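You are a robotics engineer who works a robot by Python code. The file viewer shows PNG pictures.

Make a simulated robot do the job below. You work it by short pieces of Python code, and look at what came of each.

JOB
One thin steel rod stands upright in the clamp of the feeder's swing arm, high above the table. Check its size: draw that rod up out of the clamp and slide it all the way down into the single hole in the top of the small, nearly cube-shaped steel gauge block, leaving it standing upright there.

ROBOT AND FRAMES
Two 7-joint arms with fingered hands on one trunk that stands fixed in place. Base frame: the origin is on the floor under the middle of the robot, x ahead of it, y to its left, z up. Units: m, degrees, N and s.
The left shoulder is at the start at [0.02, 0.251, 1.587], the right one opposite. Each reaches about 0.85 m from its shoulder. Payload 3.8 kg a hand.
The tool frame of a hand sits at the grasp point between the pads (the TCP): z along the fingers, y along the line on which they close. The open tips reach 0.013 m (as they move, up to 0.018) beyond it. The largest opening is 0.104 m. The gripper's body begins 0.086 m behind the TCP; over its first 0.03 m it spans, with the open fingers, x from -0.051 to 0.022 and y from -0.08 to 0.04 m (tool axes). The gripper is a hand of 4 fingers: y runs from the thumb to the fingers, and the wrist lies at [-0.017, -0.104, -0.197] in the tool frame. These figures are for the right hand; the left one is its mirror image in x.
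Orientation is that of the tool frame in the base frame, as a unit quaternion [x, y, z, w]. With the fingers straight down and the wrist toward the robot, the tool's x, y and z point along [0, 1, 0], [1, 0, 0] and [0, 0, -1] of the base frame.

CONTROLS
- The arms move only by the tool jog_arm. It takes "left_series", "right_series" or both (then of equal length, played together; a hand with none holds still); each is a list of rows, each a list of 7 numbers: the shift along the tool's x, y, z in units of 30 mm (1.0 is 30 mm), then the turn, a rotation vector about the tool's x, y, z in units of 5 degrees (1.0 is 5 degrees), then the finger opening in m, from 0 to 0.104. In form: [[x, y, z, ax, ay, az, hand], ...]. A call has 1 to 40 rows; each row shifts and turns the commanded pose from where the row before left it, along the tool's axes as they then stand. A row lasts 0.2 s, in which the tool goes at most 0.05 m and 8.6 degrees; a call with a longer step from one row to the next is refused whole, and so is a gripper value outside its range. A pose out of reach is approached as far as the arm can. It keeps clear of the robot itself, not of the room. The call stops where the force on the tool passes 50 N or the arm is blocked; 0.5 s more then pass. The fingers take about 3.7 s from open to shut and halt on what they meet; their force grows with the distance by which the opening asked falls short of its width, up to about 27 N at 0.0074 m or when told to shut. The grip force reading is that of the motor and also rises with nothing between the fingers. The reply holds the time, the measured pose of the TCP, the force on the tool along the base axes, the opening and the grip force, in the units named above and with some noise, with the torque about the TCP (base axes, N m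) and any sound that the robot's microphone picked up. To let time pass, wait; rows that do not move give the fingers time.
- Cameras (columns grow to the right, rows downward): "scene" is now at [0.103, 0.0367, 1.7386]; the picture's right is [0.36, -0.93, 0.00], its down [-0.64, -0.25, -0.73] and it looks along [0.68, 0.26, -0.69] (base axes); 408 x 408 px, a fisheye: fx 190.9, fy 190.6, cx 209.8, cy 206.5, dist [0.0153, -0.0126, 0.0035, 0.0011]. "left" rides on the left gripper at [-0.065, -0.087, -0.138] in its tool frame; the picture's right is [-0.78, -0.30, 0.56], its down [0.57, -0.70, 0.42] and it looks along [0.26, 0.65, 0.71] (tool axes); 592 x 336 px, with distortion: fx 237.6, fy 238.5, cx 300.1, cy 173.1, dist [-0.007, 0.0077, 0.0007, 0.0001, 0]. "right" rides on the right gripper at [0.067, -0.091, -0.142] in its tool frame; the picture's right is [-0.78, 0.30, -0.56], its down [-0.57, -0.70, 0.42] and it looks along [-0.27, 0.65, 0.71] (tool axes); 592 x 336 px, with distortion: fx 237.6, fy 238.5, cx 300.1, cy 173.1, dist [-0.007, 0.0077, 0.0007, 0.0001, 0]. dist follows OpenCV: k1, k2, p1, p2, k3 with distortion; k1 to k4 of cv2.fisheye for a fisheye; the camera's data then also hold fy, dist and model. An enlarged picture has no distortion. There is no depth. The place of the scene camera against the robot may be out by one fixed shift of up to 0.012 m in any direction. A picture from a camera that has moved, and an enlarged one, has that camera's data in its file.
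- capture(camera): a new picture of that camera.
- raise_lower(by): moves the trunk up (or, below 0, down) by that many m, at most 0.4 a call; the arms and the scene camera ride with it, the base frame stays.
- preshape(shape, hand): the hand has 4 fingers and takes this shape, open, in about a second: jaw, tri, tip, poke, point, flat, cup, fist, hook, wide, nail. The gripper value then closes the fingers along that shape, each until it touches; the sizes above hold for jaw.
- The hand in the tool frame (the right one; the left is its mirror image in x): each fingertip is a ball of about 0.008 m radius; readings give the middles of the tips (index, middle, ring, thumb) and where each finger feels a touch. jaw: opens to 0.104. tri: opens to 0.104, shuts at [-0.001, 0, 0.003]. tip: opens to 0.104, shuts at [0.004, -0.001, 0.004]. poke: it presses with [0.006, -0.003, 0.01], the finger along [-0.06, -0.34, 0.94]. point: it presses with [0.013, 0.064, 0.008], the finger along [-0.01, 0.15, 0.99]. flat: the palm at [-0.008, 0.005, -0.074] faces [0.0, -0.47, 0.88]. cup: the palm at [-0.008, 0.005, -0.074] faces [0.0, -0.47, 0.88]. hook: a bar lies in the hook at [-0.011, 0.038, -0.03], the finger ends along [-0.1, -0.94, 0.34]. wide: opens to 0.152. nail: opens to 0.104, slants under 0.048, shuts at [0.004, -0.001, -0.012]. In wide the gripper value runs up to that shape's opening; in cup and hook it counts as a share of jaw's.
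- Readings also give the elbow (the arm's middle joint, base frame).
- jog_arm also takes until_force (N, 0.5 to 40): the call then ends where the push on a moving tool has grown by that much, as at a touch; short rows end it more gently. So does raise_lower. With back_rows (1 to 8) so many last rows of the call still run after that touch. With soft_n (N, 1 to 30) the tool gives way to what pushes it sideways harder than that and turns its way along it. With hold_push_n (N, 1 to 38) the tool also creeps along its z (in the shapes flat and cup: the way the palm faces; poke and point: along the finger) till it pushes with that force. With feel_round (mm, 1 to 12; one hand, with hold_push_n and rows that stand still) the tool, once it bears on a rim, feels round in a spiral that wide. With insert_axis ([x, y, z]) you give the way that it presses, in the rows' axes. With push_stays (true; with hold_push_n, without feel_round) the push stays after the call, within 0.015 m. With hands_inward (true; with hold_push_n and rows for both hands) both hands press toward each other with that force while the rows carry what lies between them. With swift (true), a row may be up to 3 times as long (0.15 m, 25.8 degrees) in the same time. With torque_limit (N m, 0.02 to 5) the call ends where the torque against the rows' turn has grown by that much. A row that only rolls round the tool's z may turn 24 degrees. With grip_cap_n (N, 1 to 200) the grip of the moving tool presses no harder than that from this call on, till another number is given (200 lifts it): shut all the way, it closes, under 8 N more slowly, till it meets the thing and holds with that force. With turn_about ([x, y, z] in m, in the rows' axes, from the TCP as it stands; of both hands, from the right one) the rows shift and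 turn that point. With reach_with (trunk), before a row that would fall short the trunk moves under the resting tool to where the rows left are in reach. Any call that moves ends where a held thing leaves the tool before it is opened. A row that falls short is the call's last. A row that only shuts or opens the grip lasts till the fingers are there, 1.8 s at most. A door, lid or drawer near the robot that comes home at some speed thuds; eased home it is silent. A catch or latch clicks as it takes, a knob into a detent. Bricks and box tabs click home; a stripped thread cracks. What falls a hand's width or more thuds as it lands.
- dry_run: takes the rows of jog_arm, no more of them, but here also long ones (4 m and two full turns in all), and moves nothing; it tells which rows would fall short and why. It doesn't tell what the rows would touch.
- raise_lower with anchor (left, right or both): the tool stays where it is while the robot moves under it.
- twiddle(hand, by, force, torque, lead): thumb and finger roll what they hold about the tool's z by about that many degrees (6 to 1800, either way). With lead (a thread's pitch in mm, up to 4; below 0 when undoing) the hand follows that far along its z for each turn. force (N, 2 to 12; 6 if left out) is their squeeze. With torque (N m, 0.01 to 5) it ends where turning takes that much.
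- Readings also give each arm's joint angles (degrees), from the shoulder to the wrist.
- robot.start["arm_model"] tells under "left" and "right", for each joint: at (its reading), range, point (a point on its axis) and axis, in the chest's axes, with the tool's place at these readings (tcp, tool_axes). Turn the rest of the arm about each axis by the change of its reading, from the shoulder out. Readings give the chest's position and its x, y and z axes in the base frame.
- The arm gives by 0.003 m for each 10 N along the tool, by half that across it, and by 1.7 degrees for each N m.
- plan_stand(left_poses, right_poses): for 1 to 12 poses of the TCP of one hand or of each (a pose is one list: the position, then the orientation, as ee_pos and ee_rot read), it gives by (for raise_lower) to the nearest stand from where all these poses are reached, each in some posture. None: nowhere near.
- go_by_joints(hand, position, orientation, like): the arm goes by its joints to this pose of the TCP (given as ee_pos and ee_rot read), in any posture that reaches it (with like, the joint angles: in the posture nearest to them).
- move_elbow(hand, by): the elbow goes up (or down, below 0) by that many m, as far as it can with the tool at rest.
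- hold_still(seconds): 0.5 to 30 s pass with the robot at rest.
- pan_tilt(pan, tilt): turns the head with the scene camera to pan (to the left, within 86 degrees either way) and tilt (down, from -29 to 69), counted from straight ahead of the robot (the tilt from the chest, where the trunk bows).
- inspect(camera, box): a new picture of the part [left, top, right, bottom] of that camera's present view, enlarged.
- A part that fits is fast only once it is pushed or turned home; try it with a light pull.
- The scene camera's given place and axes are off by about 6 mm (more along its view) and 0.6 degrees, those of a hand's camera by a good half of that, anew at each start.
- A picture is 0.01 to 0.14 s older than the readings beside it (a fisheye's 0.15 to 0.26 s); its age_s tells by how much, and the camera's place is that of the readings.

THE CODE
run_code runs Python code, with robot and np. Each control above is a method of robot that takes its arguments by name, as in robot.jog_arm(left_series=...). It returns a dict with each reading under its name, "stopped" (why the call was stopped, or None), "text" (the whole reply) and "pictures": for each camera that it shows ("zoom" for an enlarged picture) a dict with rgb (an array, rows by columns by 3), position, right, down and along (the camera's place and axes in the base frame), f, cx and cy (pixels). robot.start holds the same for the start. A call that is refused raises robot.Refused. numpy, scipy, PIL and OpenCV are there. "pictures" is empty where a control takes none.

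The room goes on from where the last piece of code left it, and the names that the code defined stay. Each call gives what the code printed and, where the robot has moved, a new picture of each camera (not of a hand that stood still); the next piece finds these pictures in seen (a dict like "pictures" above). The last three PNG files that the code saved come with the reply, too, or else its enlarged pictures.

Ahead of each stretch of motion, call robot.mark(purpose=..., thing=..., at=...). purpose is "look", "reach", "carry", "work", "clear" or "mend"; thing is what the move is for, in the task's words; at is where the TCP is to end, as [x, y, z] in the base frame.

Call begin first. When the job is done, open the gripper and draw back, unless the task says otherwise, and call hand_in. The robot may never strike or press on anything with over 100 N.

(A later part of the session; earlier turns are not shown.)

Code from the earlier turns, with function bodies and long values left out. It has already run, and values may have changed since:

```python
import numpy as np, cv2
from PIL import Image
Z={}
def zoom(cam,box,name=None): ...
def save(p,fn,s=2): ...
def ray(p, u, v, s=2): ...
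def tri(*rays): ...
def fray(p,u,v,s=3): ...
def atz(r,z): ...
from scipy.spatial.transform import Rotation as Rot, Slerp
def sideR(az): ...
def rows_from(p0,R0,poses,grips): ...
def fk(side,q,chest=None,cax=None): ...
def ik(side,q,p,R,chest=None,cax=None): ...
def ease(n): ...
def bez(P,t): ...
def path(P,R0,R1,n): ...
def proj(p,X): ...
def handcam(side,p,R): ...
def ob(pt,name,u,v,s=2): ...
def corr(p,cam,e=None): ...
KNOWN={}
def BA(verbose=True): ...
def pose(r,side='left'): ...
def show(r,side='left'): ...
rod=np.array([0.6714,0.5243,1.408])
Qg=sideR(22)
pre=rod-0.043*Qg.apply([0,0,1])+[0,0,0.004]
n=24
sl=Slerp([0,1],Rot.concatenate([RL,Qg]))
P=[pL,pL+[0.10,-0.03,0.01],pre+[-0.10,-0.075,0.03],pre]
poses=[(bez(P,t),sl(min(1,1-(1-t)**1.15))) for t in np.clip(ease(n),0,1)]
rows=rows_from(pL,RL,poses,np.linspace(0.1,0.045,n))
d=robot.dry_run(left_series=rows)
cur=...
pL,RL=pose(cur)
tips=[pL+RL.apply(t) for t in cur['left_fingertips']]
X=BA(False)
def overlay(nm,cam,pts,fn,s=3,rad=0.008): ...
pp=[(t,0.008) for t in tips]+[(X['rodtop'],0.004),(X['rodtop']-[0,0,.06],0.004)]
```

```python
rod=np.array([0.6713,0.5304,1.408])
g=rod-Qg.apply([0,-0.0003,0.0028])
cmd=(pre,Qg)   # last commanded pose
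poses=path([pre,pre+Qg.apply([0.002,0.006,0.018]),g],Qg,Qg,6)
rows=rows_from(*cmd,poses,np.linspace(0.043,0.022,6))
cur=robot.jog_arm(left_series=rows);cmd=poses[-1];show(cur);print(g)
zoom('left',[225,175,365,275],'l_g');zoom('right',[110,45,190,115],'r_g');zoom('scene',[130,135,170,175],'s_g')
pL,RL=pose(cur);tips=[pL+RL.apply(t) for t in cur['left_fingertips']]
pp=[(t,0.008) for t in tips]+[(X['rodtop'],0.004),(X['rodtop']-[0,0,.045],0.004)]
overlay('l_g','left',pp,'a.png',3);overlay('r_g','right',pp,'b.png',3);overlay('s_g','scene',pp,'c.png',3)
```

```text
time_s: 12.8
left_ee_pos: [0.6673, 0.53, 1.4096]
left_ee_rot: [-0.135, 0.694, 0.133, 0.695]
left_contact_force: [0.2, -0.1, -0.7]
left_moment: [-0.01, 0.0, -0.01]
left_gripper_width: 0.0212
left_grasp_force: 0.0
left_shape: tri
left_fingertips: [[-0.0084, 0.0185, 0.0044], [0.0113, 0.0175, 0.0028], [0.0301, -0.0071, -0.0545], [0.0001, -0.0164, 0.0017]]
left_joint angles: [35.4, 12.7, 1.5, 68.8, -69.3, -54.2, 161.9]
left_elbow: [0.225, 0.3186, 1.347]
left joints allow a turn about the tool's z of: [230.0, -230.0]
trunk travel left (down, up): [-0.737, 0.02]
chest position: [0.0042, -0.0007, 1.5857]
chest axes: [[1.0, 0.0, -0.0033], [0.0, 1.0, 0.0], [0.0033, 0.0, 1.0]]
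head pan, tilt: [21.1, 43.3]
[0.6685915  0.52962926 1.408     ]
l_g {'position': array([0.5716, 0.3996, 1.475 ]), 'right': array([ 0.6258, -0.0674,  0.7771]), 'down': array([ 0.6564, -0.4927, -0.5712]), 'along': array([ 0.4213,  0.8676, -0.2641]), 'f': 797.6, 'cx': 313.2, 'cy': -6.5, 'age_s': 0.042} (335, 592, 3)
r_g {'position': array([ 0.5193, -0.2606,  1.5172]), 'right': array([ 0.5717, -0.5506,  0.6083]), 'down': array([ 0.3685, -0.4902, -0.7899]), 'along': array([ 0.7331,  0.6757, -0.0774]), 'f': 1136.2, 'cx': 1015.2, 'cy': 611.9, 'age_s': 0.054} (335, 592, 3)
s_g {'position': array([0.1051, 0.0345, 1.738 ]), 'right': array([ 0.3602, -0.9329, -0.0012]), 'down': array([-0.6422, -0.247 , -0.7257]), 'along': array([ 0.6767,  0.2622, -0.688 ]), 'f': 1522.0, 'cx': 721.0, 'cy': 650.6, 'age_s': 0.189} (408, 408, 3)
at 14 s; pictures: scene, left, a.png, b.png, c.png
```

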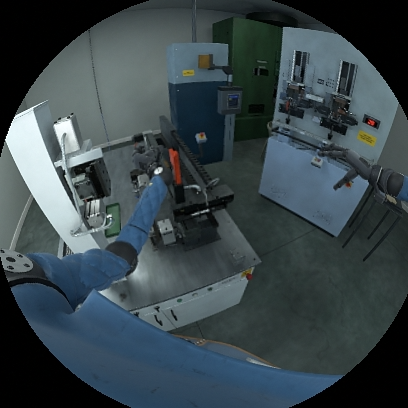

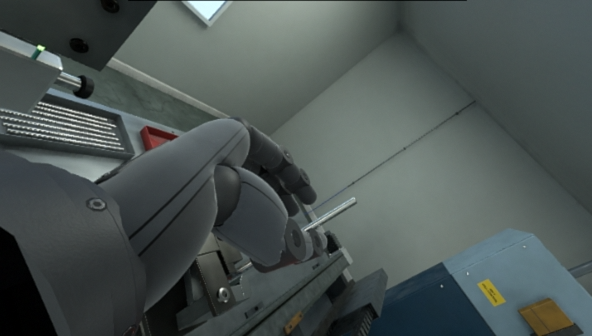

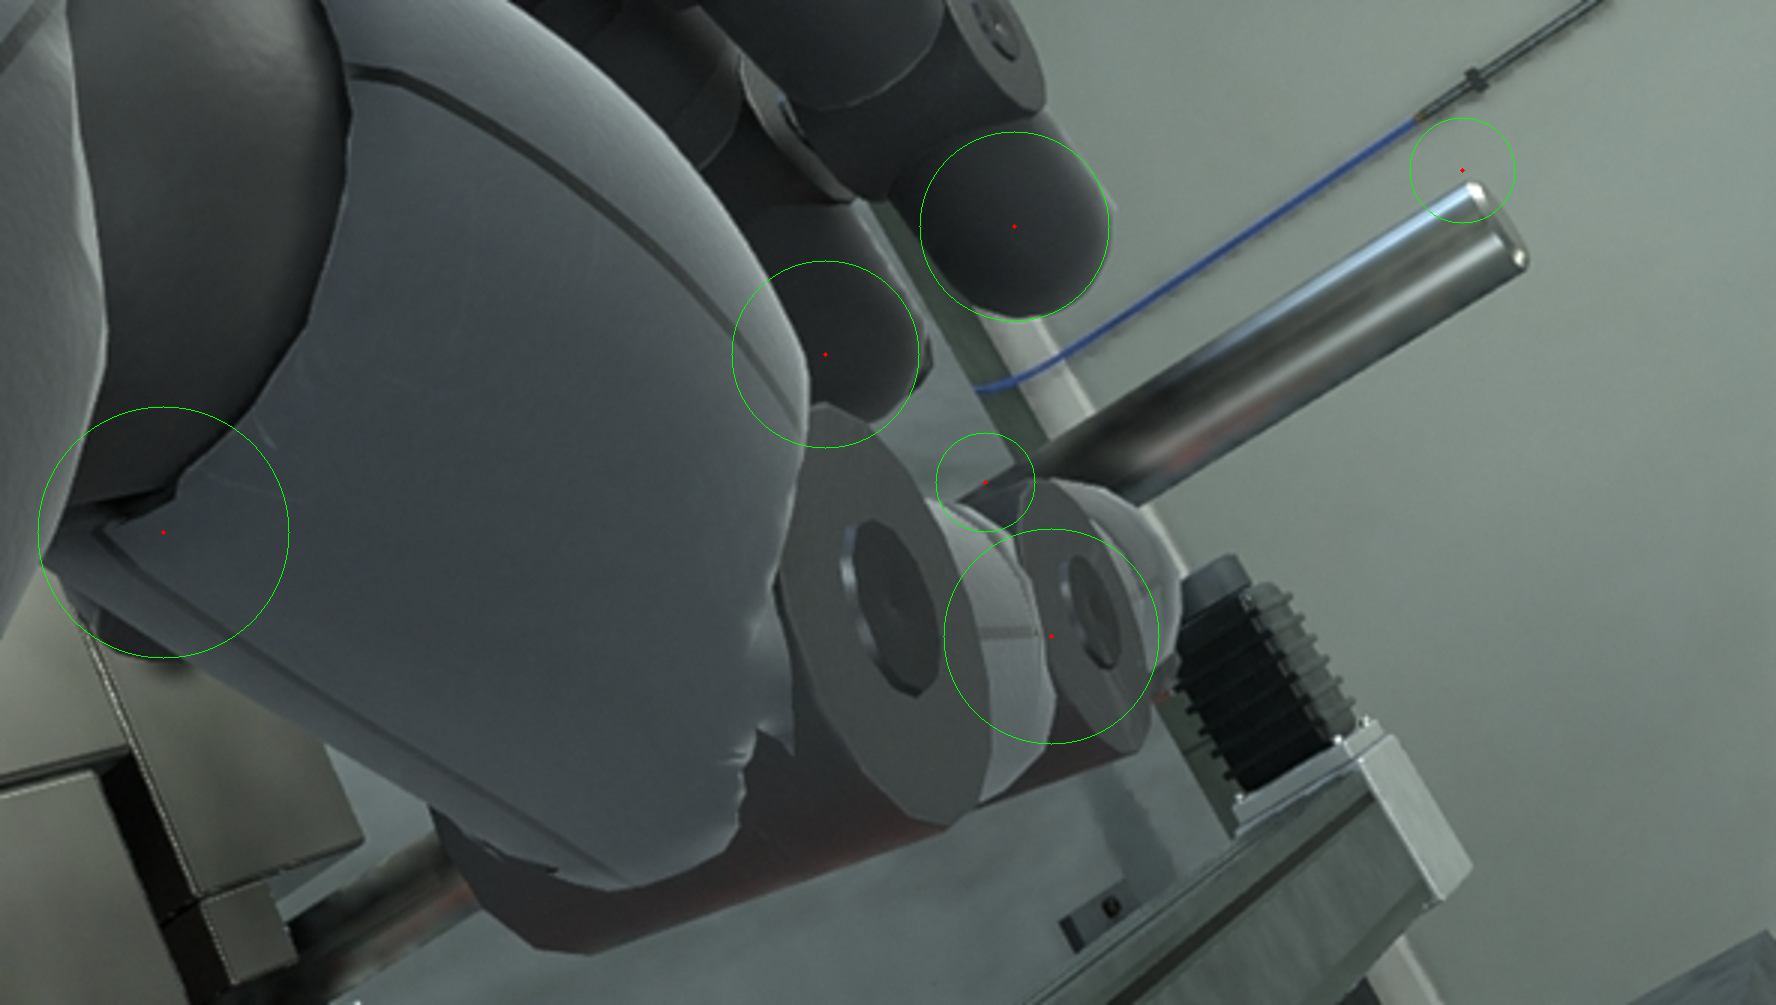

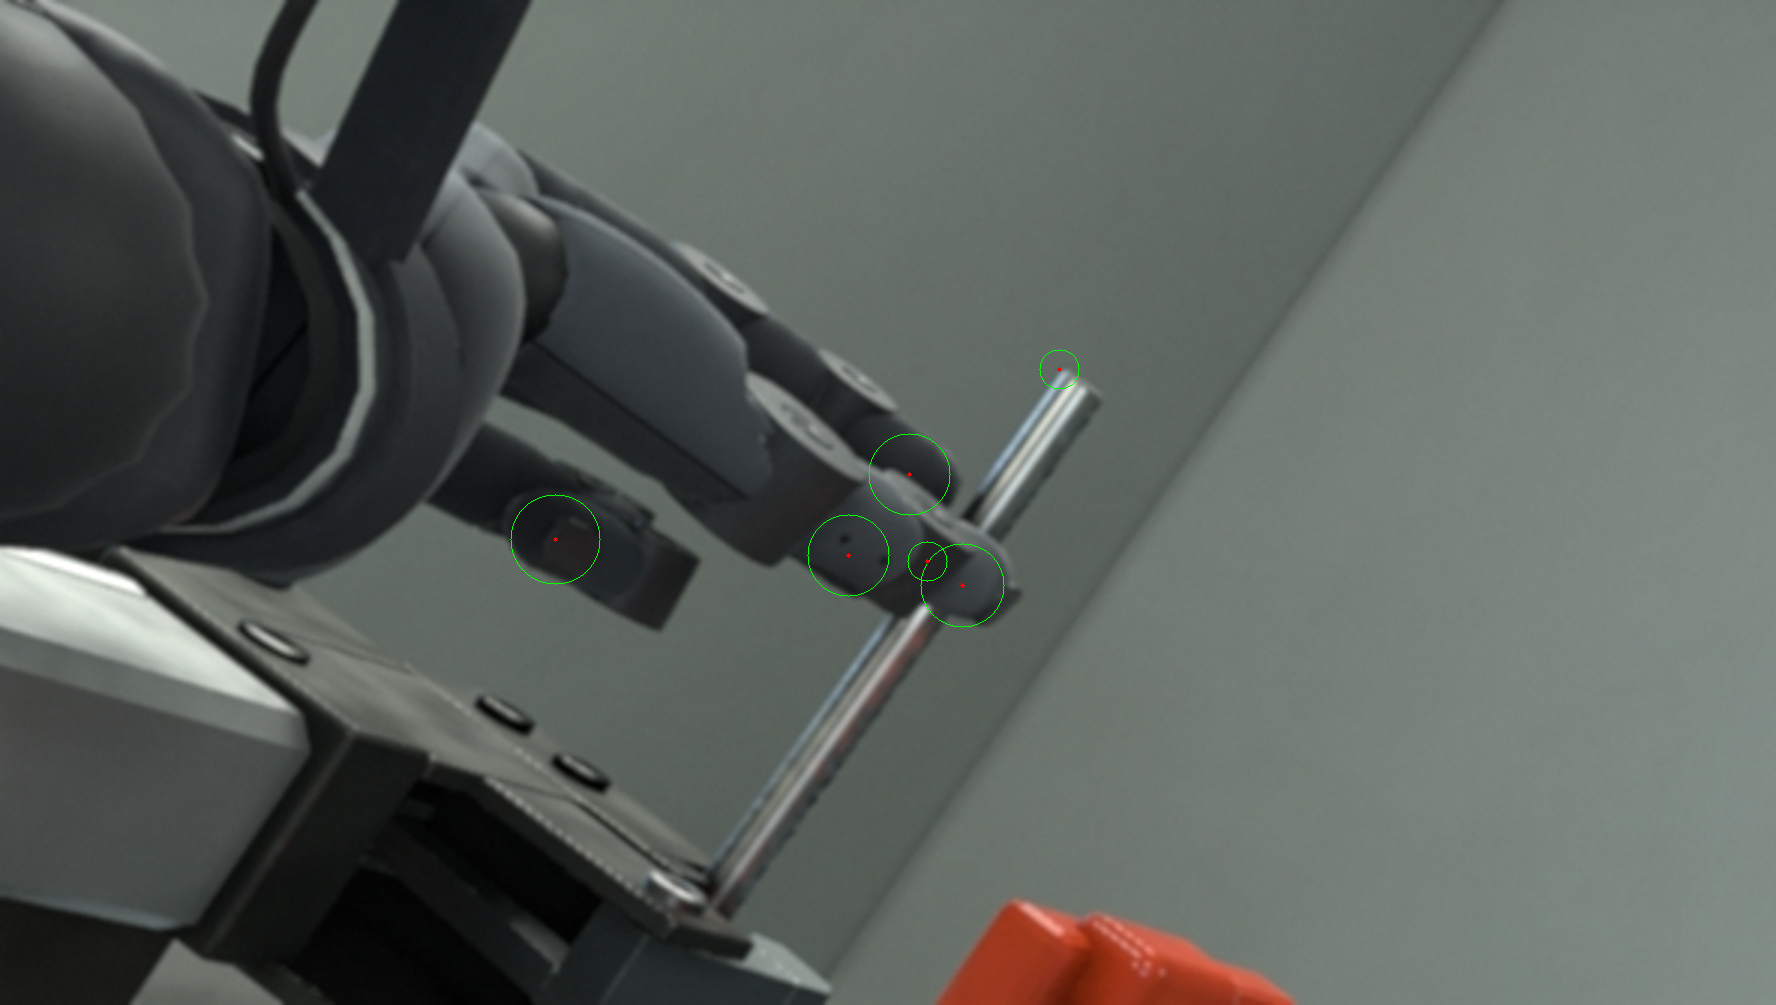

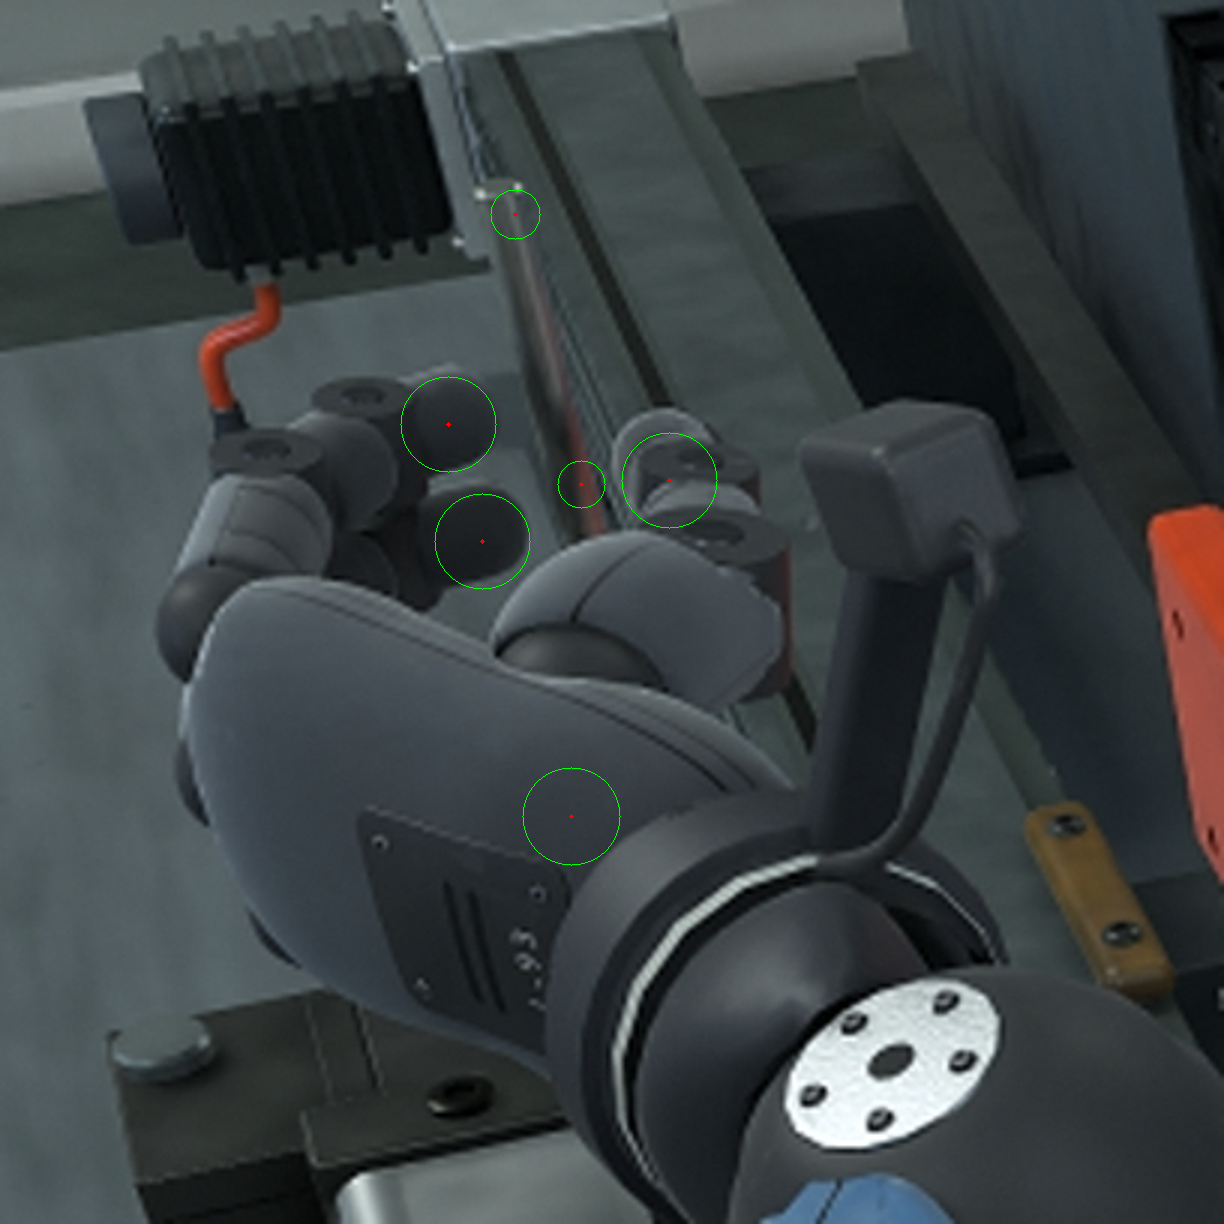

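```python
for nm,cam,obs in [('r_g','right',dict(silver=(675,890),bs1=(274,641),bs2=(505,712),bs3=(580,771),rodtop=(1083,384))),('s_g','scene',dict(bs1=(461,1095),rodtop=(498,189))),('l_g','left',dict(rodtop=(1502,222))),('r_pre','right',dict(silver=(827,901),bs1=(476,686),bs2=(677,748),bs3=(743,799),rodtop=(1163,449)))]:
    for k,uv in obs.items():
        print(nm,k,(np.array(uv)-((proj(corr(Z[nm],cam),X[k])+.5)*3-.5)).round(1))
t=tri(ray(corr(Z['r_g'],'right'),1083,384,3),ray(corr(Z['s_g'],'scene'),498,189,3),ray(corr(Z['l_g'],'left'),1502,222,3));print(t,X['rodtop'])
save(zoom('right',[50,60,190,155],'r_g2'),'a.png',3)
save(zoom('left',[170,190,370,330],'l_g2'),'b.png',3)
for i in range(3):
    c=robot.capture(camera='left');print(c.keys() if i==0 else '',c['pictures']['left']['position'])
```

```text
r_g silver [-3.5  8.2]
r_g bs1 [-3.2  7.6]
r_g bs2 [-2.8  5.8]
r_g bs3 [-2.5  7.9]
r_g rodtop [23.7 14.7]
s_g bs1 [1.9 1.9]
s_g rodtop [-17.2 -25.3]
l_g rodtop [40.  51.6]
r_pre silver [-2.8  4.5]
r_pre bs1 [-2.8  6.6]
r_pre bs2 [-3.5  4.9]
r_pre bs3 [-2.9  6.2]
r_pre rodtop [0.4 0.7]
(array([0.678 , 0.5362, 1.4527]), [0.0013, 0.0021, 0.003]) [0.67116826 0.53049571 1.45282849]
r_g2 {'position': array([ 0.5193, -0.2604,  1.517 ]), 'right': array([ 0.572 , -0.5503,  0.6083]), 'down': array([ 0.3684, -0.4902, -0.7899]), 'along': array([ 0.7328,  0.6759, -0.0777]), 'f': 837.3, 'cx': 930.5, 'cy': 398.3, 'age_s': 0.039} (335, 592, 3)
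l_g2 {'position': array([0.5717, 0.3996, 1.475 ]), 'right': array([ 0.6258, -0.0674,  0.777 ]), 'down': array([ 0.6563, -0.4928, -0.5713]), 'along': array([ 0.4214,  0.8675, -0.2642]), 'f': 569.8, 'cx': 368.3, 'cy': -40.5, 'age_s': 0.036} (335, 592, 3)
dict_keys(['stopped', 'text', 'taken', 'pictures']) [0.5717 0.3996 1.475 ]
 [0.5717 0.3996 1.475 ]
 [0.5717 0.3996 1.475 ]
at 14 s; pictures: a.png, b.png
```

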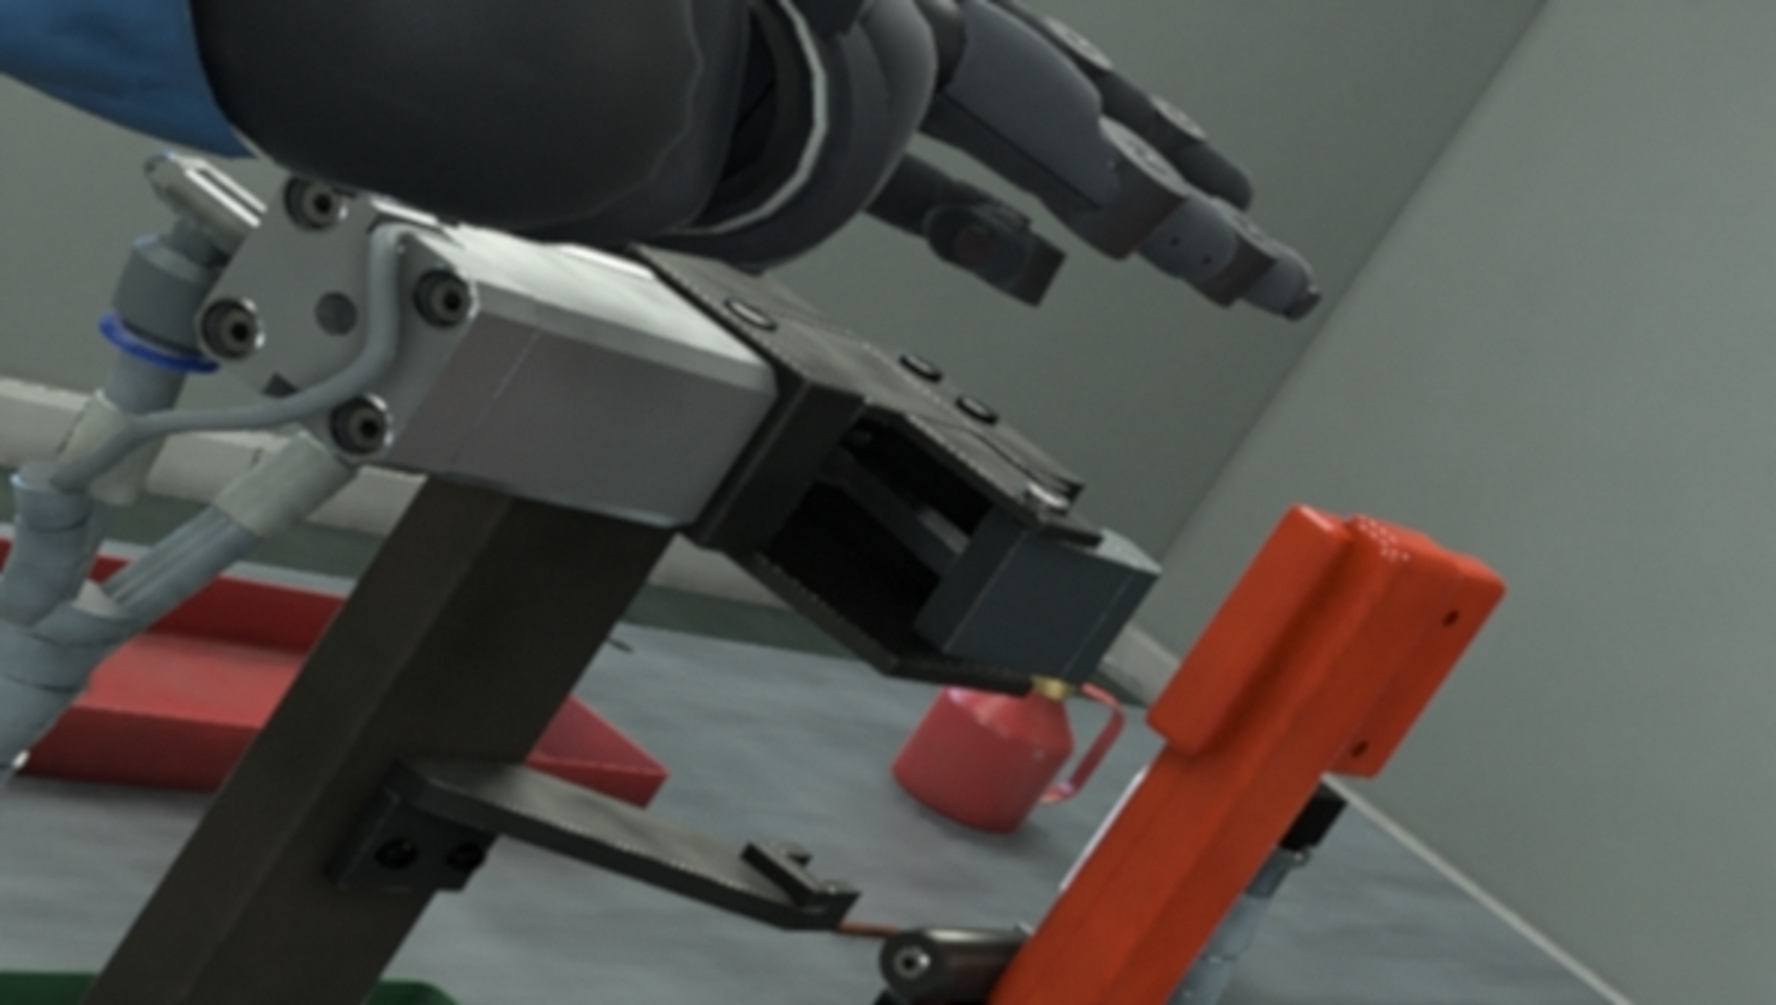

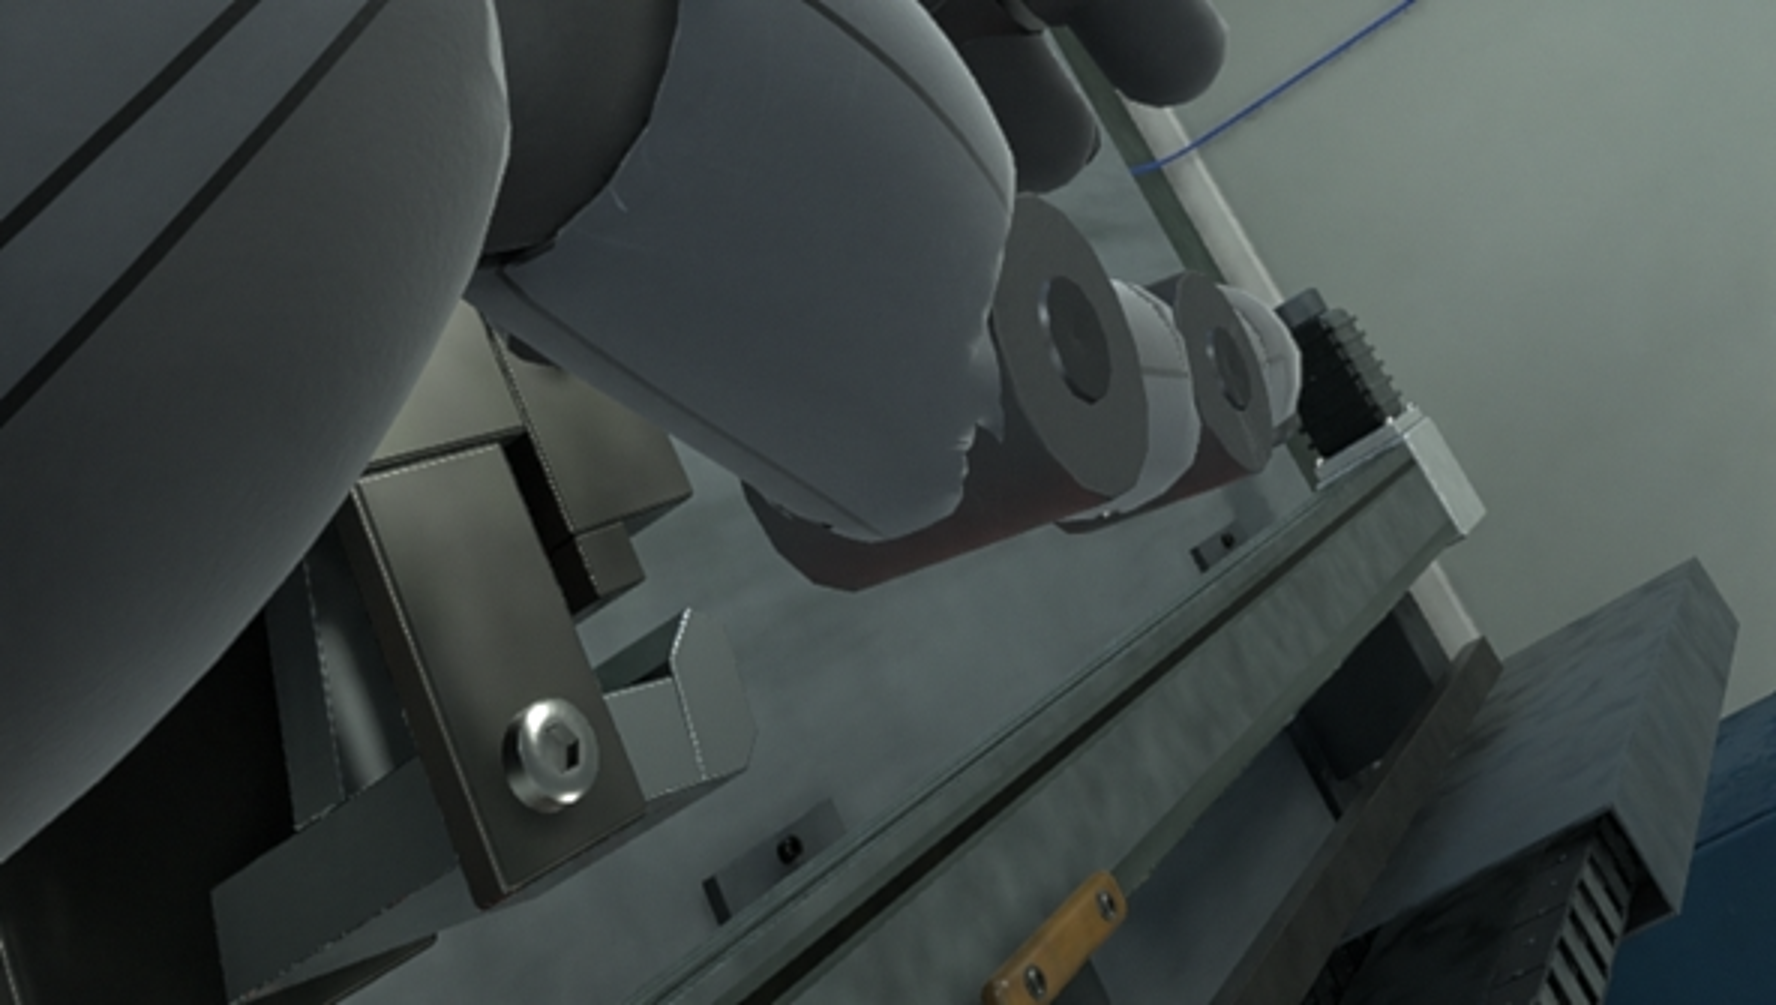

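```python
c=robot.capture(camera='scene');print(c['text']);save(c['pictures']['scene'],'a.png',3)
save(zoom('scene',[100,125,190,215],'s_f'),'b.png',3)
save(zoom('right',[0,80,270,260],'r_f'),'c.png',3)
```

```text
taken
s_f {'position': array([0.105 , 0.0345, 1.738 ]), 'right': array([ 0.3602, -0.9329, -0.0012]), 'down': array([-0.6421, -0.247 , -0.7257]), 'along': array([ 0.6767,  0.2622, -0.688 ]), 'f': 691.0, 'cx': 479.6, 'cy': 364.7, 'age_s': 0.208} (408, 408, 3)
r_f {'position': array([ 0.5193, -0.2604,  1.517 ]), 'right': array([ 0.572 , -0.5503,  0.6083]), 'down': array([ 0.3684, -0.4902, -0.7899]), 'along': array([ 0.7328,  0.6759, -0.0777]), 'f': 442.6, 'cx': 568.9, 'cy': 173.2, 'age_s': 0.039} (335, 592, 3)
at 14 s; pictures: a.png, b.png, c.png
```

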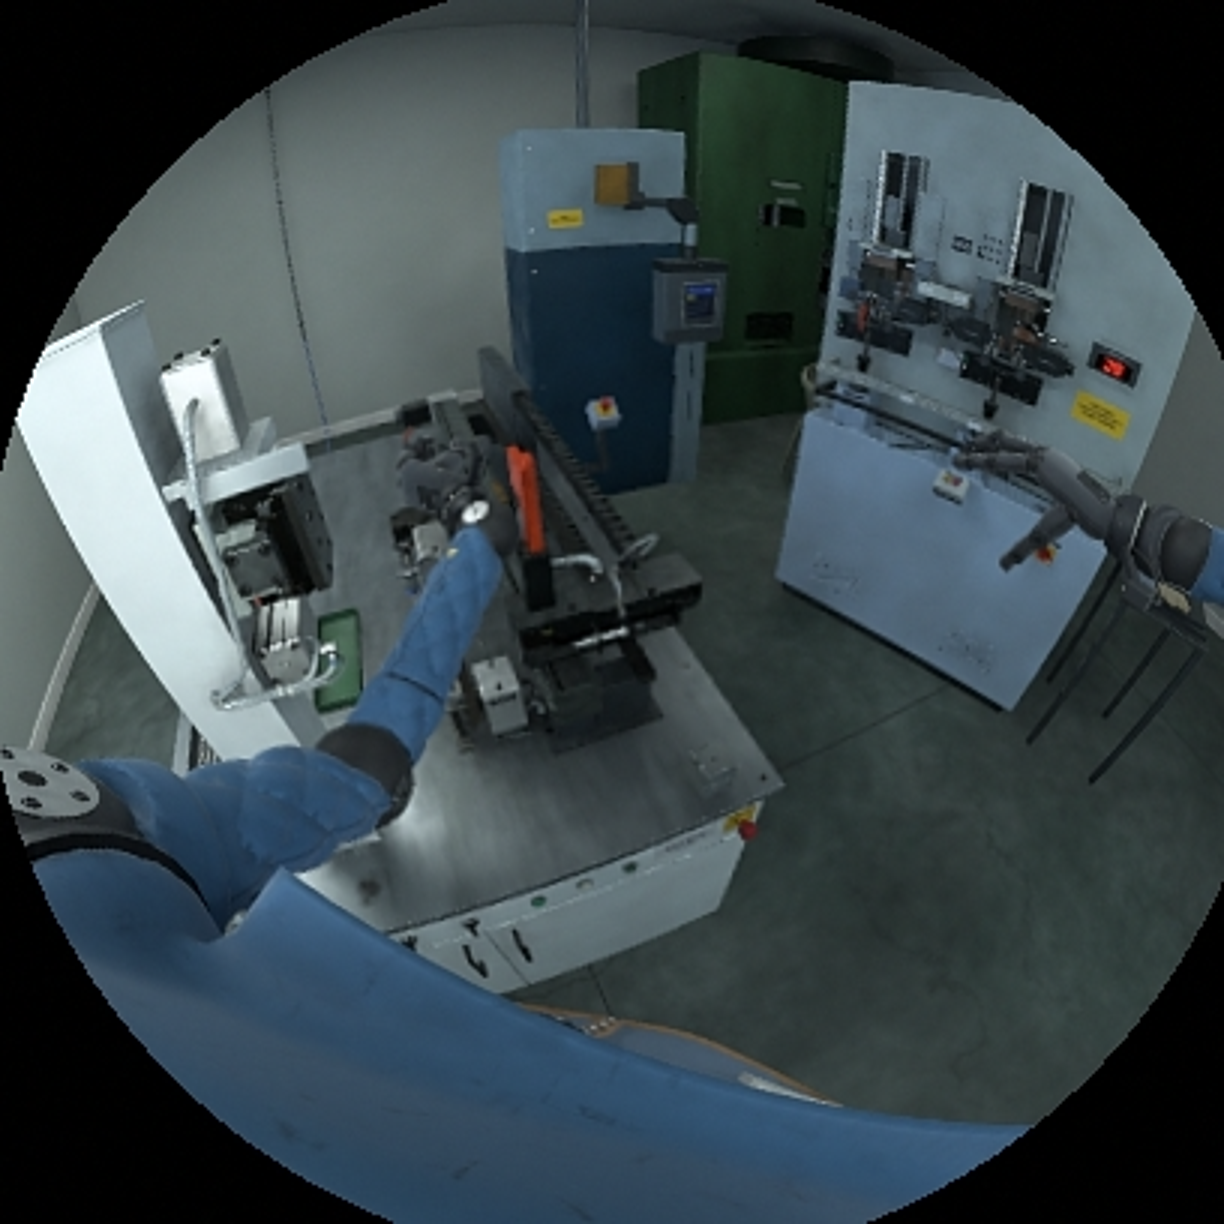

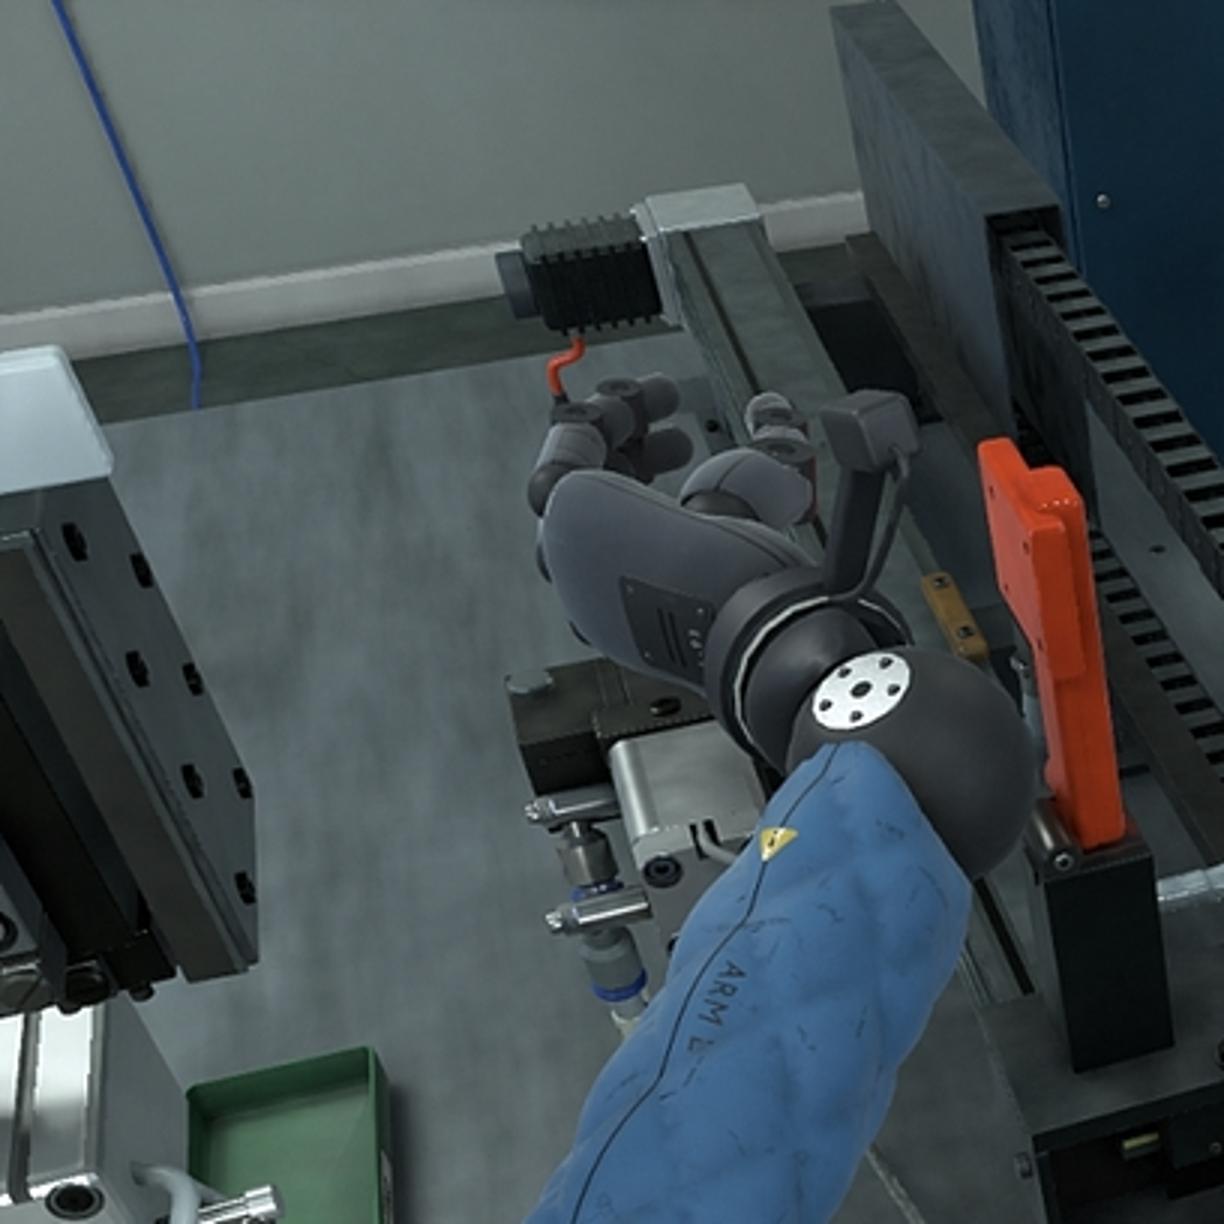

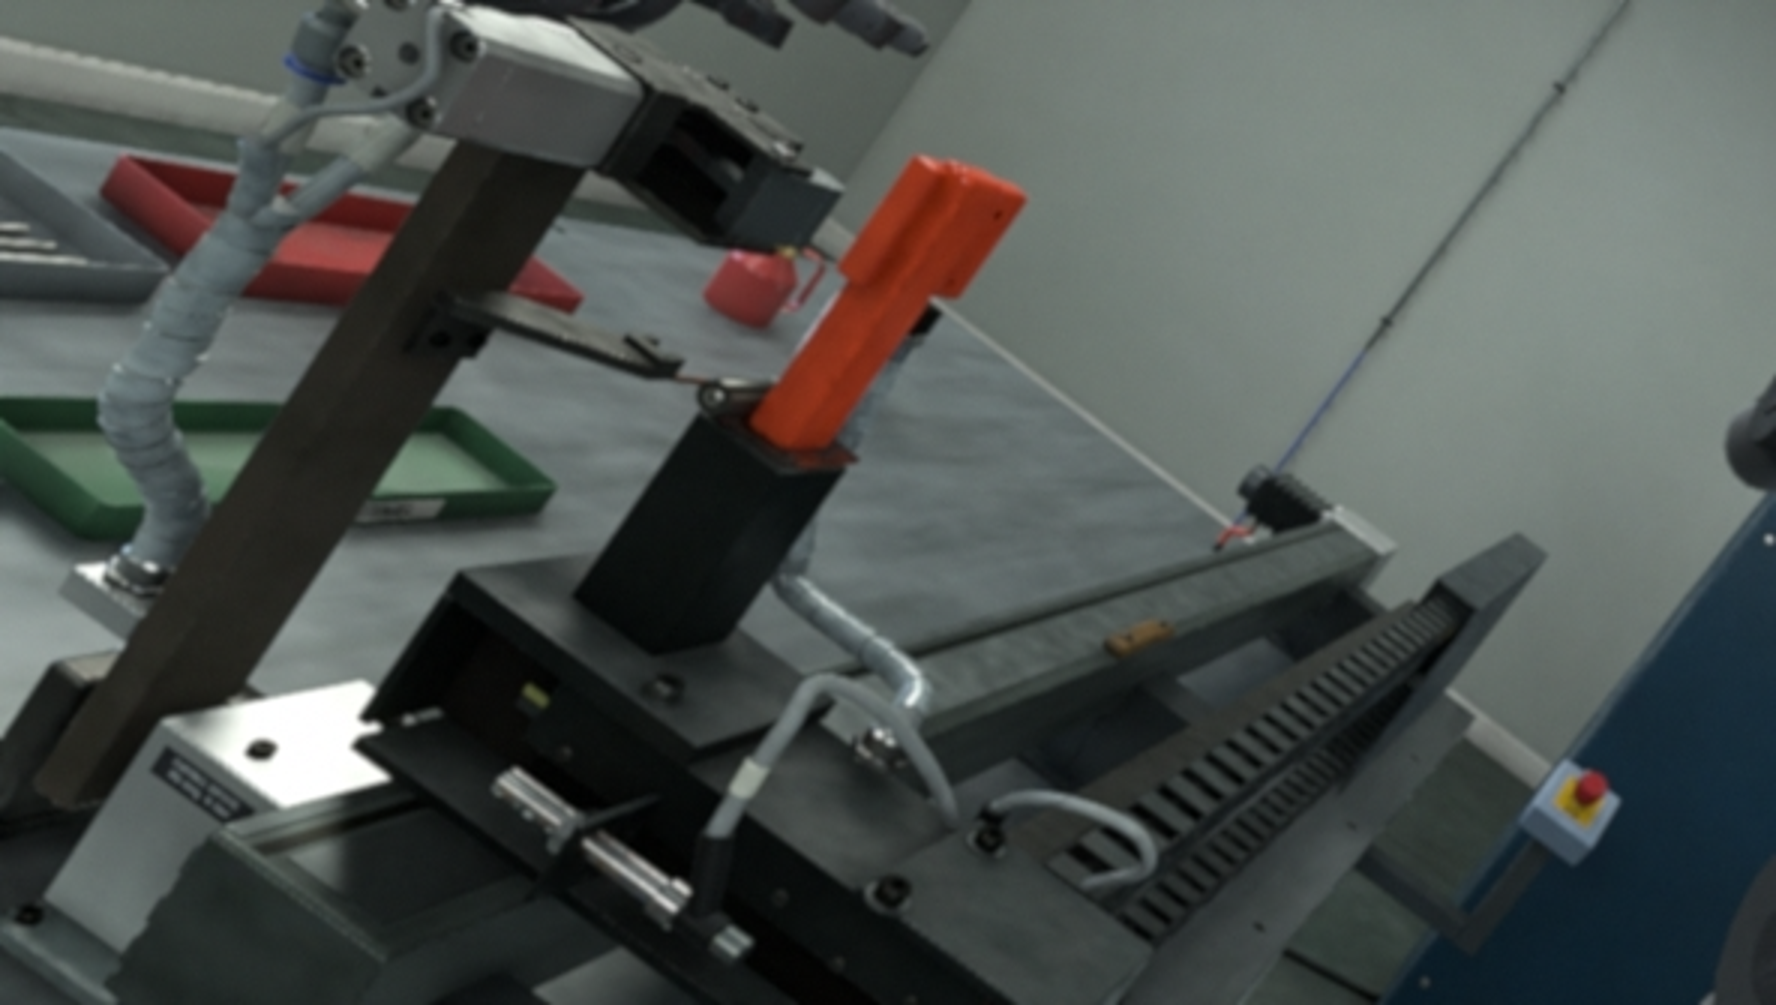

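```python
save(zoom('scene',[140,185,190,235],'s_f2'),'a.png',3)
print(atz(ray(corr(Z['s_f'],'scene'),870,1155,3),0.85),atz(ray(corr(Z['s_f'],'scene'),915,1220,3),0.85))
save(zoom('left',[60,220,260,336],'l_f'),'b.png',3)
print({k:v.round(3) for k,v in X.items()})
```

```text
s_f2 {'position': array([0.105 , 0.0345, 1.738 ]), 'right': array([ 0.3602, -0.9329, -0.0012]), 'down': array([-0.6421, -0.247 , -0.7257]), 'along': array([ 0.6767,  0.2622, -0.688 ]), 'f': 1453.0, 'cx': 558.8, 'cy': 175.6, 'age_s': 0.208} (408, 408, 3)
[0.8148 0.6783 0.85  ] [0.7777 0.6233 0.85  ]
l_f {'position': array([0.5717, 0.3996, 1.475 ]), 'right': array([ 0.6258, -0.0674,  0.777 ]), 'down': array([ 0.6563, -0.4928, -0.5713]), 'along': array([ 0.4214,  0.8675, -0.2642]), 'f': 686.2, 'cx': 700.2, 'cy': -134.3, 'age_s': 0.036} (335, 592, 3)
{'b_farleft': array([0.657, 0.124, 0.844]), 'b_nearleft': array([0.616, 0.082, 0.844]), 'bs1': array([0.597, 0.521, 1.336]), 'bs2': array([0.636, 0.562, 1.336]), 'bs3': array([0.648, 0.549, 1.336]), 'cBL': array([0.527, 0.473, 1.292]), 'cC': array([0.538, 0.462, 1.308]), 'cTL': array([0.527, 0.473, 1.325]), 'cTR': array([0.55 , 0.45 , 1.325]), 'c_farleft': array([0.657, 0.124, 0.914]), 'c_farright': array([0.699, 0.082, 0.914]), 'c_nearleft': array([0.615, 0.082, 0.915]), 'c_nearright': array([0.657, 0.041, 0.914]), 'cs1': array([0.717, 0.366, 1.123]), 'cs2': array([0.809, 0.26 , 1.116]), 'cs3': array([0.865, 0.313, 1.115]), 'cylc': array([0.344, 0.6  , 1.257]), 'cylhex': array([0.362, 0.582, 1.282]), 'hex1': array([0.362, 0.544, 1.441]), 'hex2': array([0.361, 0.544, 1.4  ]), 'hole': array([0.657, 0.082, 0.914]), 'idx1': array([0.624, 0.537, 1.424]), 'mid1': array([0.624, 0.537, 1.403]), 'oh1': array([0.731, 0.459, 1.369]), 'oh2': array([0.695, 0.423, 1.37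 ]), 'pin': array([0.676, 0.415, 1.241]), 'rodtop': array([0.671, 0.53 , 1.453]), 'screw': array([ 0.694, -0.011,  0.843]), 'seat': array([0.672, 0.53 , 1.207]), 'silver': array([0.661, 0.497, 1.337]), 'tablecorner': array([ 0.693, -0.052,  0.844]), 'th1': array([0.648, 0.48 , 1.414]), 'ts2': array([0.913, 0.209, 0.843])}
at 14 s; pictures: a.png, b.png
```

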